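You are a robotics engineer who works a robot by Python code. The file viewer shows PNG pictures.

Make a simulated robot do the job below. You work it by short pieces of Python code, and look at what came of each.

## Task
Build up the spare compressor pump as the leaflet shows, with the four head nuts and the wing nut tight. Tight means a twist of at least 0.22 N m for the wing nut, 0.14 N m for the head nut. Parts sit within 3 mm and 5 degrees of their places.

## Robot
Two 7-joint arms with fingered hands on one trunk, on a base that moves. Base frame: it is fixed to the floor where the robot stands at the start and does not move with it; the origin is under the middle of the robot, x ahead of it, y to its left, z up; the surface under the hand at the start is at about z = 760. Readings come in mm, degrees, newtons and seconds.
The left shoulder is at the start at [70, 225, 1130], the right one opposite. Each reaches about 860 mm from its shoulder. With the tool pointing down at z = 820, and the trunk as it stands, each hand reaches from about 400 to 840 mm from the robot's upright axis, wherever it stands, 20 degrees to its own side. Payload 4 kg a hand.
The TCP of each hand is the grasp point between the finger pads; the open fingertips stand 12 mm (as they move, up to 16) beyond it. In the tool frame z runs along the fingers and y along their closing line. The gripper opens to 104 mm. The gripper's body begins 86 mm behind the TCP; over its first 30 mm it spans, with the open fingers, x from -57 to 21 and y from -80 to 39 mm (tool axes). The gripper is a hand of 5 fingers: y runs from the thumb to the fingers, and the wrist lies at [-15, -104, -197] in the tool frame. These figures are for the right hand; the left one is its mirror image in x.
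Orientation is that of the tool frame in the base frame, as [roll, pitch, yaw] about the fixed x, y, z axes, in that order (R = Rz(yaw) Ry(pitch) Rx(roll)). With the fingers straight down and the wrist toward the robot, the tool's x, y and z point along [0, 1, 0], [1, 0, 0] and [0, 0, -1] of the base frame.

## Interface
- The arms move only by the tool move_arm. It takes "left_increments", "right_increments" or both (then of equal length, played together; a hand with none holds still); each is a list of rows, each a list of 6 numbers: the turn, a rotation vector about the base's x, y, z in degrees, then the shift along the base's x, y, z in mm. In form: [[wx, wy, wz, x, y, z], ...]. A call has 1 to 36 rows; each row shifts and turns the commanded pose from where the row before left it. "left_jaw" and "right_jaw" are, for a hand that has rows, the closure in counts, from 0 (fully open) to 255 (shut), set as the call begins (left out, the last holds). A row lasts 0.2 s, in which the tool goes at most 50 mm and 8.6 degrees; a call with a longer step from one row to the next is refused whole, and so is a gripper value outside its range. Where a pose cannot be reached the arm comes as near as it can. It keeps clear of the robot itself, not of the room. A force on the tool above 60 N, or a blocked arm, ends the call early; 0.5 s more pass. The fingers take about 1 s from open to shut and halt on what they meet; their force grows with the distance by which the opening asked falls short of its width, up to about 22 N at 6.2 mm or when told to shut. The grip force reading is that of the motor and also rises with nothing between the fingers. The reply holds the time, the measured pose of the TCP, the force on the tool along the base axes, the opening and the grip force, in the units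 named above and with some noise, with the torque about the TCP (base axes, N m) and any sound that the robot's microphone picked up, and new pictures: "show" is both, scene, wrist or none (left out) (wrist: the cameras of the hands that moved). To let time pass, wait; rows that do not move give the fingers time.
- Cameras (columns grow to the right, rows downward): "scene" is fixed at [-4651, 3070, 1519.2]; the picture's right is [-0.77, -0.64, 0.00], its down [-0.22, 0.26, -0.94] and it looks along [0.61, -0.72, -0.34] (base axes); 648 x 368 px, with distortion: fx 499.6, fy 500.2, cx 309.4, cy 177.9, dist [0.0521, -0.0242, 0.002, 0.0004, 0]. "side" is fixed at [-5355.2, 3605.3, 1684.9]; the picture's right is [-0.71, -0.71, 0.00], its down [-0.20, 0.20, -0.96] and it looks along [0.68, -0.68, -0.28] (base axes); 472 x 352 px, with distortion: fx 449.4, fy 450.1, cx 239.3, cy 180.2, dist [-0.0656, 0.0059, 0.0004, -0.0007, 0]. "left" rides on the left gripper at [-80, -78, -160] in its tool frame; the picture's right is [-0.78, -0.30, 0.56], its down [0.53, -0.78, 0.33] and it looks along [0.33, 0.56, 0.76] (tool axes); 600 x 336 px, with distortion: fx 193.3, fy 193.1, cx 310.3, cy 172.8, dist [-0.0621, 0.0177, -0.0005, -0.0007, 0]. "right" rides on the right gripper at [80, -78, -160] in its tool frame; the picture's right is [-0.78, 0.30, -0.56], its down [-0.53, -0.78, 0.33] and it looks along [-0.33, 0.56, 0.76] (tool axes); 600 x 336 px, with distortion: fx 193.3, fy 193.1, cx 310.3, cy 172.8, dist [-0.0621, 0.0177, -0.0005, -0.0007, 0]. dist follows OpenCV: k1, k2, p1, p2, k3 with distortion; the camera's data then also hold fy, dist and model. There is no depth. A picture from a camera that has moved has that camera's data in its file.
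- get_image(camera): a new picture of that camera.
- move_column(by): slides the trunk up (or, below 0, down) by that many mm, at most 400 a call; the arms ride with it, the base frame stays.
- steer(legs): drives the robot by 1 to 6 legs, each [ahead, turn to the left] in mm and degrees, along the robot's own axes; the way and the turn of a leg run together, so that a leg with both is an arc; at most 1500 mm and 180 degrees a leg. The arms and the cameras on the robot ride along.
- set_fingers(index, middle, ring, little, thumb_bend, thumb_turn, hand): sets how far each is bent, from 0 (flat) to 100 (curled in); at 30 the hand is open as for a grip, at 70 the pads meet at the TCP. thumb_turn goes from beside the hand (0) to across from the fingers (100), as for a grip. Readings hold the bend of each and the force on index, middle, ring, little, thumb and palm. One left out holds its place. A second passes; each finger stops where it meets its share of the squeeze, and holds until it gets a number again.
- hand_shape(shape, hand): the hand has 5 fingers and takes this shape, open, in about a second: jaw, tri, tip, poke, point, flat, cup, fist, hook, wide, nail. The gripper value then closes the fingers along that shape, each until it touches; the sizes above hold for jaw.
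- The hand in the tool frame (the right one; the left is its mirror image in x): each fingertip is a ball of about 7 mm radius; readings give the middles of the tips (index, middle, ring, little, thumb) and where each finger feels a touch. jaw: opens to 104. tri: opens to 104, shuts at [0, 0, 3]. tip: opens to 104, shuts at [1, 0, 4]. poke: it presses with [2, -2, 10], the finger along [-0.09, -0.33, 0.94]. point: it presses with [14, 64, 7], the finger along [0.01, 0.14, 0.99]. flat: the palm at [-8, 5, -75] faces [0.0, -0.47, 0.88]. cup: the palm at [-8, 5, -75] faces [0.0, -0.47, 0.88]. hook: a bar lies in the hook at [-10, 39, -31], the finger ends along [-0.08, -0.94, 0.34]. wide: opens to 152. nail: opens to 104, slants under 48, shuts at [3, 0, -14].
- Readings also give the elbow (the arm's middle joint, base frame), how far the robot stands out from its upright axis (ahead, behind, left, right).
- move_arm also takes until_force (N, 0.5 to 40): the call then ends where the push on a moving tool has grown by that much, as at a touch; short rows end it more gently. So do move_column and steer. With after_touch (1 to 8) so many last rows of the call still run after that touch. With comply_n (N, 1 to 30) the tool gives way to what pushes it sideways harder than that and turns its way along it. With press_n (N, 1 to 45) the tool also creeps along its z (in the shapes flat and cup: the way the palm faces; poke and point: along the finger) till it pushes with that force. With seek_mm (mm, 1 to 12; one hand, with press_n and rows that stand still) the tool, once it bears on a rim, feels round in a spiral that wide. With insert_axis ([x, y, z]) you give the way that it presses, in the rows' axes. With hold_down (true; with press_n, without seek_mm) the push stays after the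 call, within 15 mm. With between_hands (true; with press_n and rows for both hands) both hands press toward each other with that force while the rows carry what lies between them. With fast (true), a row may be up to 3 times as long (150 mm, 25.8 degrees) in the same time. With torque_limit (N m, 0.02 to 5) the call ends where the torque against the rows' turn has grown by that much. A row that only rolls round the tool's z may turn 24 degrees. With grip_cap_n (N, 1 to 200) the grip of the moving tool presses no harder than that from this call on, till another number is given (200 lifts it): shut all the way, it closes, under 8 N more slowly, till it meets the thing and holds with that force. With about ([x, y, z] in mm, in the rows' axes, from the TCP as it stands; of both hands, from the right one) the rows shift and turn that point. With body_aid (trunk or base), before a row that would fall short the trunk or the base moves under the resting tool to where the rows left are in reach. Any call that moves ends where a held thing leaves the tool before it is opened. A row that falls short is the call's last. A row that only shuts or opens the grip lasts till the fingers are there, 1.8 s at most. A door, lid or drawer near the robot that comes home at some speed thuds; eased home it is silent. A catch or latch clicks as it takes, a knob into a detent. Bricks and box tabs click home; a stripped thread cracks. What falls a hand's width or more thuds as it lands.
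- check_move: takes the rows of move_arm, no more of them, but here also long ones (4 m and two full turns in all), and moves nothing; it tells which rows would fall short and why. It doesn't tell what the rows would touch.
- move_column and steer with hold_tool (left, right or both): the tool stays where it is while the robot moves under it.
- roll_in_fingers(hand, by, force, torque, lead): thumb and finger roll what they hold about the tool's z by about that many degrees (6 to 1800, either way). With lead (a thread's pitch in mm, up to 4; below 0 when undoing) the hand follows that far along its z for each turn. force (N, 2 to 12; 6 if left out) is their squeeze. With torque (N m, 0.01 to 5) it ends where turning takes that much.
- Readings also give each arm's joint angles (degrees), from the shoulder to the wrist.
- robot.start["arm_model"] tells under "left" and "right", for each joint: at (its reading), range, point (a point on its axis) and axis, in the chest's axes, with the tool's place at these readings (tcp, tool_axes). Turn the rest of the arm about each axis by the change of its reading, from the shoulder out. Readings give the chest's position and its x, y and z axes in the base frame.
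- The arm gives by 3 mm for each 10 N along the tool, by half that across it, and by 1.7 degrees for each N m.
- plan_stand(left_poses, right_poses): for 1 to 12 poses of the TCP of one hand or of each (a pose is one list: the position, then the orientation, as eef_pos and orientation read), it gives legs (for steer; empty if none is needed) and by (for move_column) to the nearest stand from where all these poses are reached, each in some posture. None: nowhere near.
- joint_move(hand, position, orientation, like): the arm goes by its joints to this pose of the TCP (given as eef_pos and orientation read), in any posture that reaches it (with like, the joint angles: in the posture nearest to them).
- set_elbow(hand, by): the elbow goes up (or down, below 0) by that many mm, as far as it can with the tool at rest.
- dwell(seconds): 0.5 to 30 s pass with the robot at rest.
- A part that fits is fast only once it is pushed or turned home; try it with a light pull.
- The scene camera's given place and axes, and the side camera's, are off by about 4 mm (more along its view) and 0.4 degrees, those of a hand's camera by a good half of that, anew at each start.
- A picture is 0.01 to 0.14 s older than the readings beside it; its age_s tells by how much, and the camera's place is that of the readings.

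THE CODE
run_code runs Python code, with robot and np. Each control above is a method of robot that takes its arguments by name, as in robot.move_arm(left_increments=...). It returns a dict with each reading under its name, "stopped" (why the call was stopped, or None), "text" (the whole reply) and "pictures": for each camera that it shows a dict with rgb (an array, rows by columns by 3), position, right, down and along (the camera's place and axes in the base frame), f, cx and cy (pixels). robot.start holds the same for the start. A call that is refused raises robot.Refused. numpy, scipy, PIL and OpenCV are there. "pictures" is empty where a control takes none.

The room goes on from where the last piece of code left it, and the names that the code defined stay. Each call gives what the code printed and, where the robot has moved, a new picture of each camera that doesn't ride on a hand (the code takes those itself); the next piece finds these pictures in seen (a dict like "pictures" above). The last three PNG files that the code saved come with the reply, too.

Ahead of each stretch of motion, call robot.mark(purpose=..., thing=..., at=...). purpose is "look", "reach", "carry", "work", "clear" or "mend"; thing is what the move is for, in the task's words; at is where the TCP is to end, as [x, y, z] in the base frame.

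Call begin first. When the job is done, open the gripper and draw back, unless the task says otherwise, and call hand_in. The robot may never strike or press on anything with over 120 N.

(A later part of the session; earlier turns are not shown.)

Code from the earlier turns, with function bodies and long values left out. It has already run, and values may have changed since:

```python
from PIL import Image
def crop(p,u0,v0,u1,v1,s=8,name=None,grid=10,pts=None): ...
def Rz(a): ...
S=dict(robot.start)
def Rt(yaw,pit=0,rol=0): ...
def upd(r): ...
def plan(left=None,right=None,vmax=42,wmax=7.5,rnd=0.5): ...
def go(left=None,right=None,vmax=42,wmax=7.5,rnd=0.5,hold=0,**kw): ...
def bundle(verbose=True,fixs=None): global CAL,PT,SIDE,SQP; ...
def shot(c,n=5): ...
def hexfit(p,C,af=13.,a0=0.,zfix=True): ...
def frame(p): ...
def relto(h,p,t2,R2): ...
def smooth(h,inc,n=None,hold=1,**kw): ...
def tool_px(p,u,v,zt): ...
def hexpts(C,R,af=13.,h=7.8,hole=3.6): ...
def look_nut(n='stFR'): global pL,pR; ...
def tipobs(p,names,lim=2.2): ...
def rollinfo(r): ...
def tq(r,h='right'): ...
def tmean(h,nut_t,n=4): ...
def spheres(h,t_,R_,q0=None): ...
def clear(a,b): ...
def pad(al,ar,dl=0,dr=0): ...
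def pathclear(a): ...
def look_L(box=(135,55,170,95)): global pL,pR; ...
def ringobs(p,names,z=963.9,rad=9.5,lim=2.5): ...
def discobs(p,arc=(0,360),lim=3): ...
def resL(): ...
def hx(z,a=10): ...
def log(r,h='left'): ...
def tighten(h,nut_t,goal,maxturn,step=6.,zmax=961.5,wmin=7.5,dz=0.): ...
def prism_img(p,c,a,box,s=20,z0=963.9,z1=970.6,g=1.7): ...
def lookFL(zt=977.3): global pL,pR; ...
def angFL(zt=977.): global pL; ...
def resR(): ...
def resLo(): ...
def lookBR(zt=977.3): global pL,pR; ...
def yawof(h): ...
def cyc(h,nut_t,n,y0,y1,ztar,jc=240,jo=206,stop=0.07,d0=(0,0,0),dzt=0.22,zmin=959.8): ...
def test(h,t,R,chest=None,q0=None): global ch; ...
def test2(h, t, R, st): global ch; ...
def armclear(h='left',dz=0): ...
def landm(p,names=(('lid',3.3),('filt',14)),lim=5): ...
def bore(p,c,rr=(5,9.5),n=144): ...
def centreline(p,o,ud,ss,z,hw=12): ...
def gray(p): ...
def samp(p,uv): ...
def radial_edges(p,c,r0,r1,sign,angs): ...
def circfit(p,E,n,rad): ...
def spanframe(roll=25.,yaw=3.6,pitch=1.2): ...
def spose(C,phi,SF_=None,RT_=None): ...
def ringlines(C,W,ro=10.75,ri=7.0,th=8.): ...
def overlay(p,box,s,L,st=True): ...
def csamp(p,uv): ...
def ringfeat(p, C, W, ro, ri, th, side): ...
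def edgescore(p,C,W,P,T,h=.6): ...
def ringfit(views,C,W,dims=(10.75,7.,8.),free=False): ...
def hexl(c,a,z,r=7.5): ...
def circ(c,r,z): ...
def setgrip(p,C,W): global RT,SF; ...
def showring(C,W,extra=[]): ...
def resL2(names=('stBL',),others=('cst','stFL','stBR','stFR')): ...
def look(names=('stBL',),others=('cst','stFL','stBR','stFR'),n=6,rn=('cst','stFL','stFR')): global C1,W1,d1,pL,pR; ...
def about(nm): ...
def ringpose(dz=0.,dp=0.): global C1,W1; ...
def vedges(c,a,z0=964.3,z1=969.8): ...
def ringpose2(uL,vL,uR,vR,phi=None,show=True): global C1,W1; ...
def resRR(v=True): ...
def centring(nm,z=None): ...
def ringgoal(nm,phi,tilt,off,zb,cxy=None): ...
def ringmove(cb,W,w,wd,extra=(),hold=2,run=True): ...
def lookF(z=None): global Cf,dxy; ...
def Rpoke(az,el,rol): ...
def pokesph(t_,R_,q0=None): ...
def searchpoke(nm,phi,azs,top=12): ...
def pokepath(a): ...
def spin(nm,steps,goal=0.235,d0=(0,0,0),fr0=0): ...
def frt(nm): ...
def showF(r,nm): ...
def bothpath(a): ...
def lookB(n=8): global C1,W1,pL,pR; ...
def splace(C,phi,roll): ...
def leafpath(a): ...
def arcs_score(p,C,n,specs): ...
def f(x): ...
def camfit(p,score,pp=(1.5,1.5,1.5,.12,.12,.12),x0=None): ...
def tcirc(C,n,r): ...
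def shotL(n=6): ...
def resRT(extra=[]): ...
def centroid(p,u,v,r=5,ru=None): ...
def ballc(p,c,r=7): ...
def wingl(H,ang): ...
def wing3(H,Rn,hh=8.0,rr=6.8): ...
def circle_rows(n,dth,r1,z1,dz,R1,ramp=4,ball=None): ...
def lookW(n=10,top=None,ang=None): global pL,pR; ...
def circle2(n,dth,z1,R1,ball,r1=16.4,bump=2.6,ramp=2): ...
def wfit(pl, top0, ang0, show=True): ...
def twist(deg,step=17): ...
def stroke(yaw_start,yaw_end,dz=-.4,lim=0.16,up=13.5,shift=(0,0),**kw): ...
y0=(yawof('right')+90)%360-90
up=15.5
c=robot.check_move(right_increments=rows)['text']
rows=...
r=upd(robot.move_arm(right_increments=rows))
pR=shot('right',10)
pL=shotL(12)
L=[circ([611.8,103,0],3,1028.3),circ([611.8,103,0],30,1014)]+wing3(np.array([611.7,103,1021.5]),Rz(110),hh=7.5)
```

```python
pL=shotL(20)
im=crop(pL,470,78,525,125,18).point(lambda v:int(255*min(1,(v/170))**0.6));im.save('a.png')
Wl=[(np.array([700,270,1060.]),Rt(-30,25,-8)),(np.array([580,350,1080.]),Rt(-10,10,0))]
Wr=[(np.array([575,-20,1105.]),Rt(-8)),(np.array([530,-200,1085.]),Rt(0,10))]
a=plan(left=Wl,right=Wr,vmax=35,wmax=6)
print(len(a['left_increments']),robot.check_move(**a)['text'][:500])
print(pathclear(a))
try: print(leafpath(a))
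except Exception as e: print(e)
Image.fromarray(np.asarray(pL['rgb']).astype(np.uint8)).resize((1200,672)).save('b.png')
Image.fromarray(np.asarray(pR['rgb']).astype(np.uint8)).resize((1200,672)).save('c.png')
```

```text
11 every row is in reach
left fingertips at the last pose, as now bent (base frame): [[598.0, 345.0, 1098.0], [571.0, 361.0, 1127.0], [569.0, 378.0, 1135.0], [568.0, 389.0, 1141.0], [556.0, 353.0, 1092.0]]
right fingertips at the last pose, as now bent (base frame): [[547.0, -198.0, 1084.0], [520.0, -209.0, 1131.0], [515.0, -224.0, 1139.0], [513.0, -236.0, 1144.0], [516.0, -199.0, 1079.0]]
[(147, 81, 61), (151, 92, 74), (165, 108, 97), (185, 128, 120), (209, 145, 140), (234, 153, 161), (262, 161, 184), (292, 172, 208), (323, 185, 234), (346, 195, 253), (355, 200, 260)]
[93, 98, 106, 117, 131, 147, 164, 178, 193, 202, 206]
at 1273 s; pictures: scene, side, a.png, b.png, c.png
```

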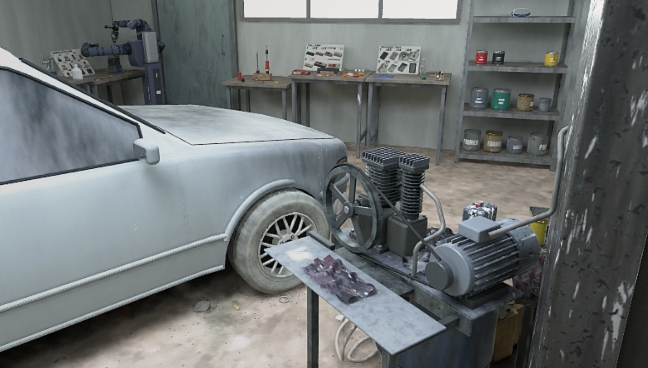

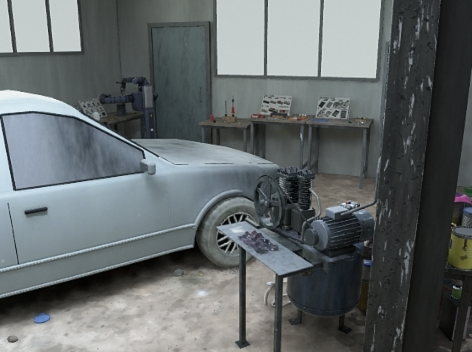

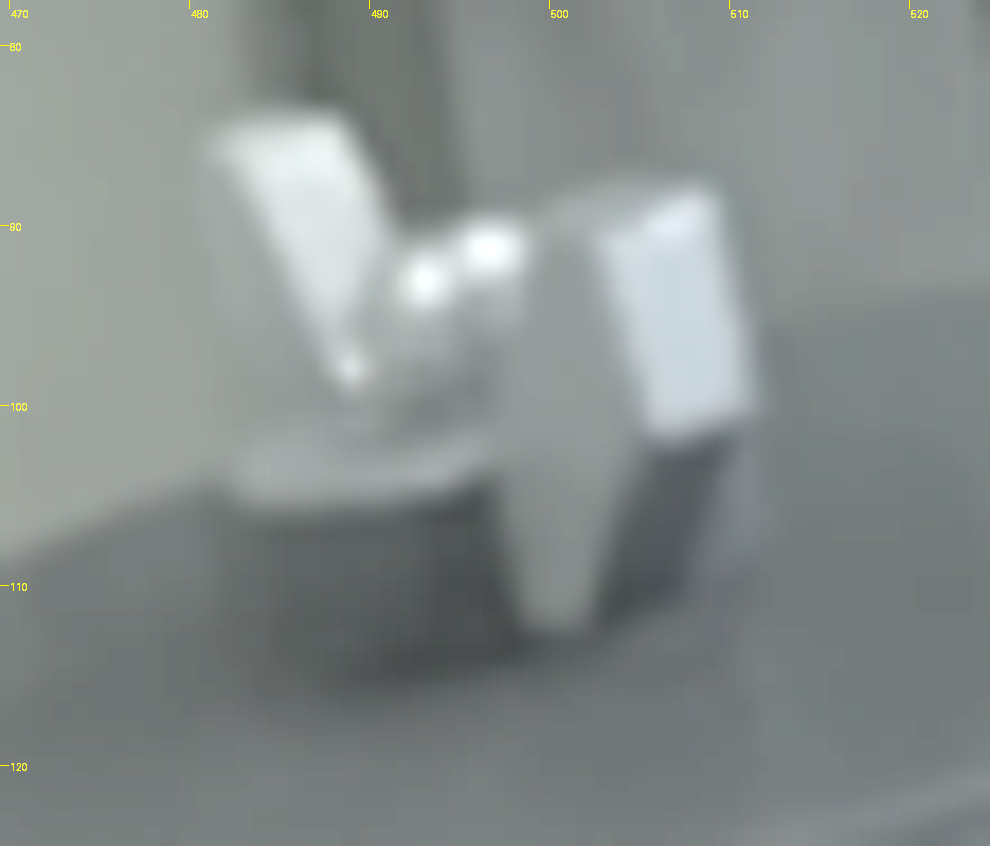

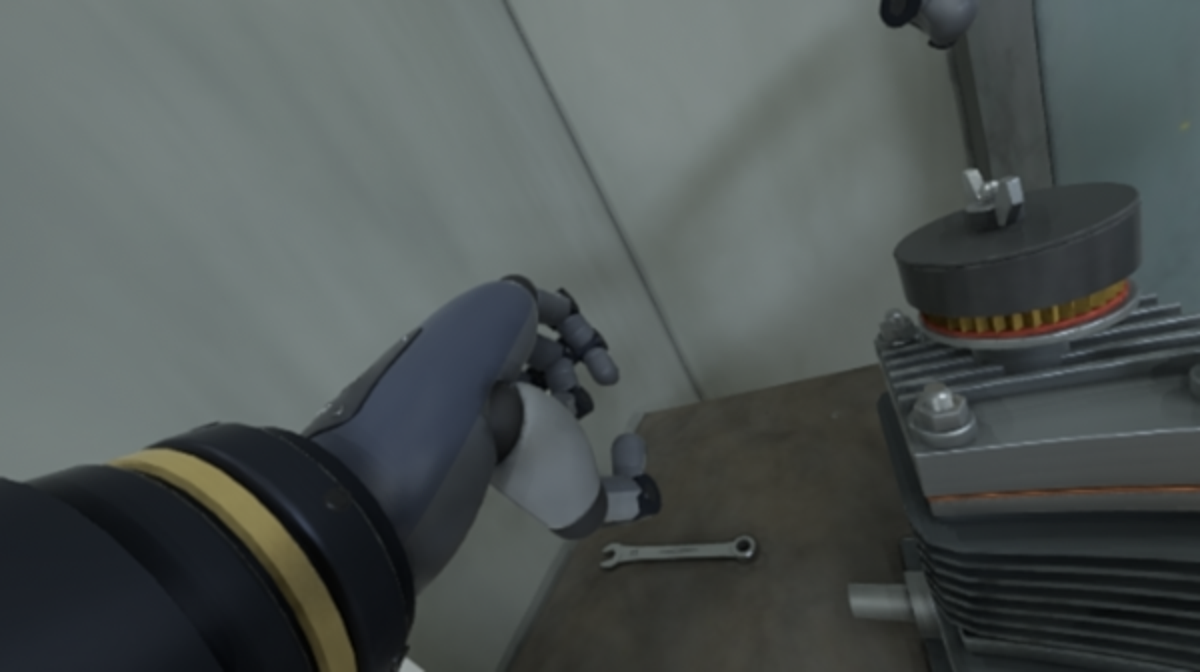

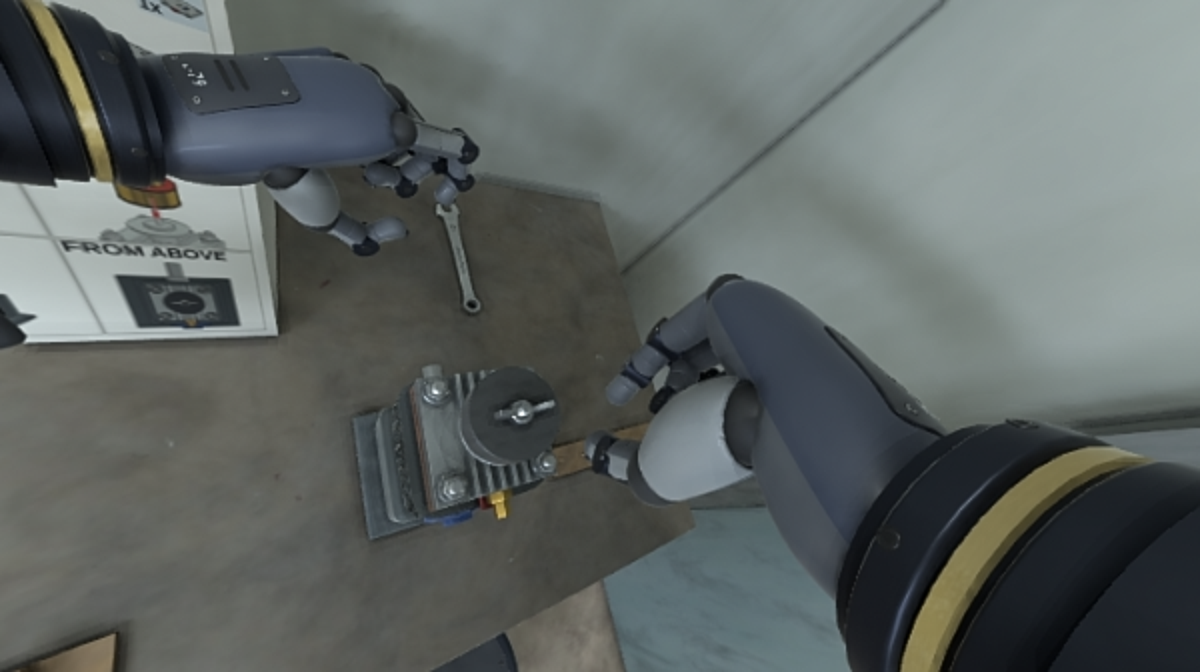

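```python
Wl=[(np.array([700,270,1060.]),Rt(-30,25,-8)),(np.array([590,340,1085.]),Rt(-12,12,0))]
Wr=[(np.array([575,-10,1108.]),Rt(-5)),(np.array([540,-140,1100.]),Rt(12,8))]
a=plan(left=Wl,right=Wr,vmax=32,wmax=6)
print(robot.check_move(**a)['text'][:40],pathclear(a),leafpath(a))
robot.mark(purpose='clear',thing='compressor pump',at=[540,-140,1100])
r=go(left=Wl,right=Wr,vmax=32,wmax=6,hold=1,left_jaw=0,right_jaw=0)
print(r['right_elbow'],r['left_elbow'],[l for l in r['text'].split('\n') if 'sound' in l.lower()])
pR=shot('right',6);pL2=shot('left',6)
Image.fromarray(np.asarray(pL2['rgb']).astype(np.uint8)).resize((1200,672)).save('b.png')
Image.fromarray(np.asarray(pR['rgb']).astype(np.uint8)).resize((1200,672)).save('c.png')
```

```text
every row is in reach
left fingertips at [(146, 81, 60), (149, 91, 70), (157, 106, 88), (172, 124, 107), (191, 141, 125), (212, 151, 140), (234, 158, 156), (259, 168, 173), (286, 180, 192), (306, 190, 205), (314, 194, 211)] [93, 97, 104, 114, 127, 143, 160, 176, 191, 201, 205]
t 1276.1 stopped None
  left [590.0, 341.5, 1086.3] [167.9, 0.1, 78.0] F [0.2, 0.5, 0.3] T [-0.03, -0.02, -0.03] w 91.9 g 0.1 ff [0.0, 0.0, 0.0, 0.0, 0.1, 0.0]
  right [542.5, -139.5, 1100.7] [172.0, -0.3, 102.1] F [0.5, -0.1, -1.0] T [0.01, 0.0, -0.02] w 97.8 g 0.1 ff [0.1, 0.0, 0.0, 0.0, 0.0, 0.0]
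[385.7, -478.7, 1187.2] [268.3, 552.9, 1072.0] []
at 1278 s; pictures: scene, side, b.png, c.png
```

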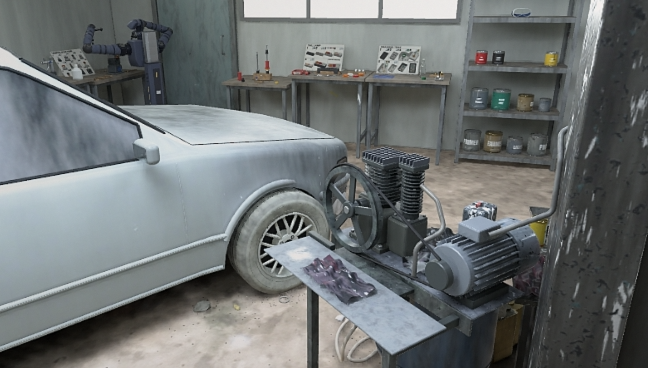

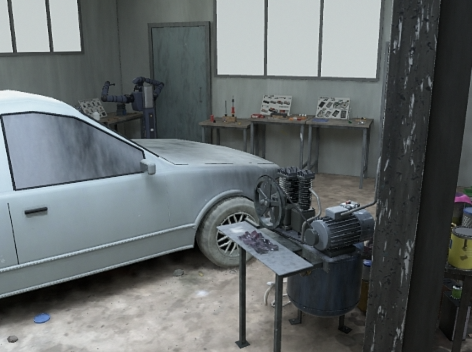

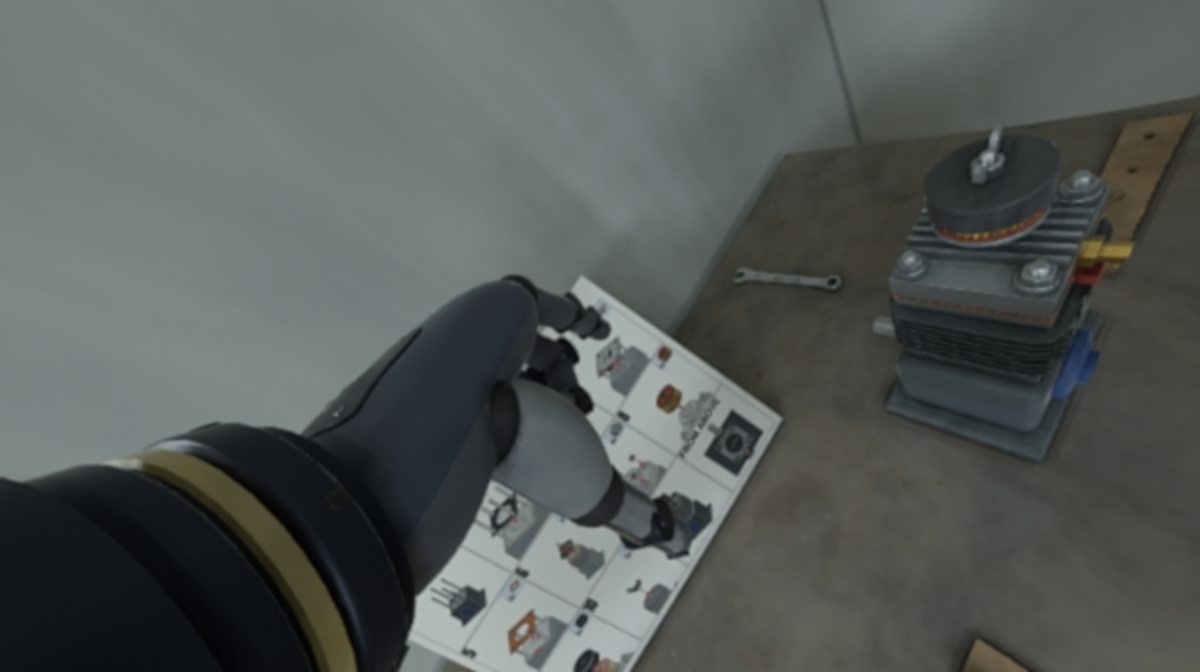

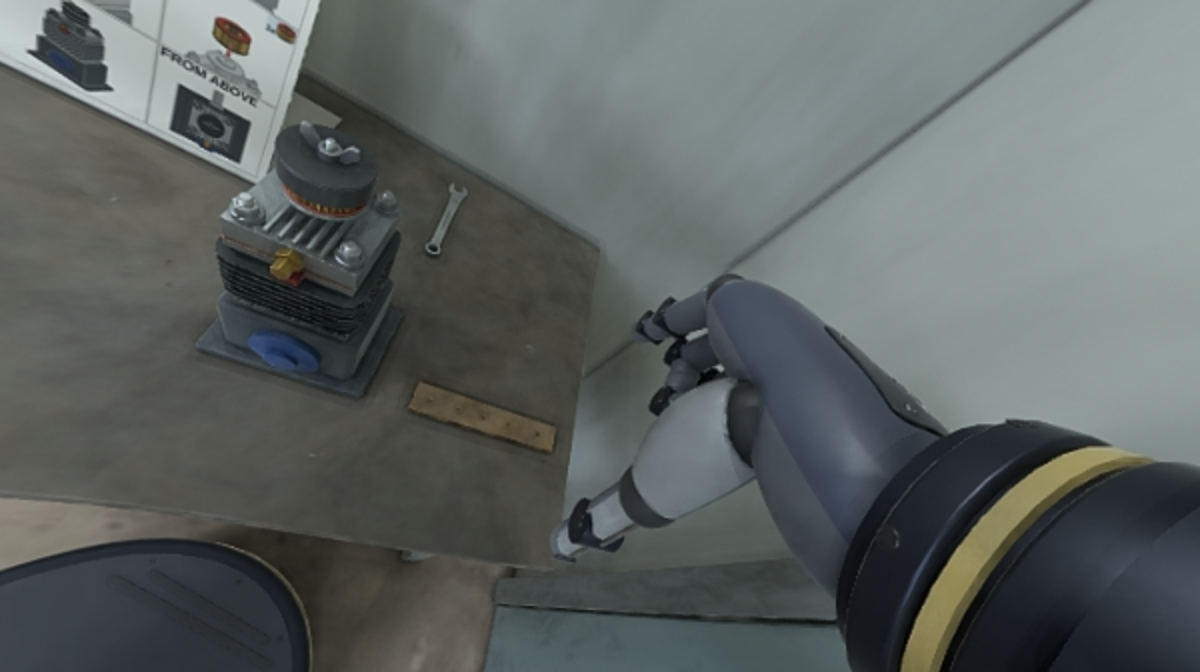

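Request:
hand_in()

```text
Handed in.
```

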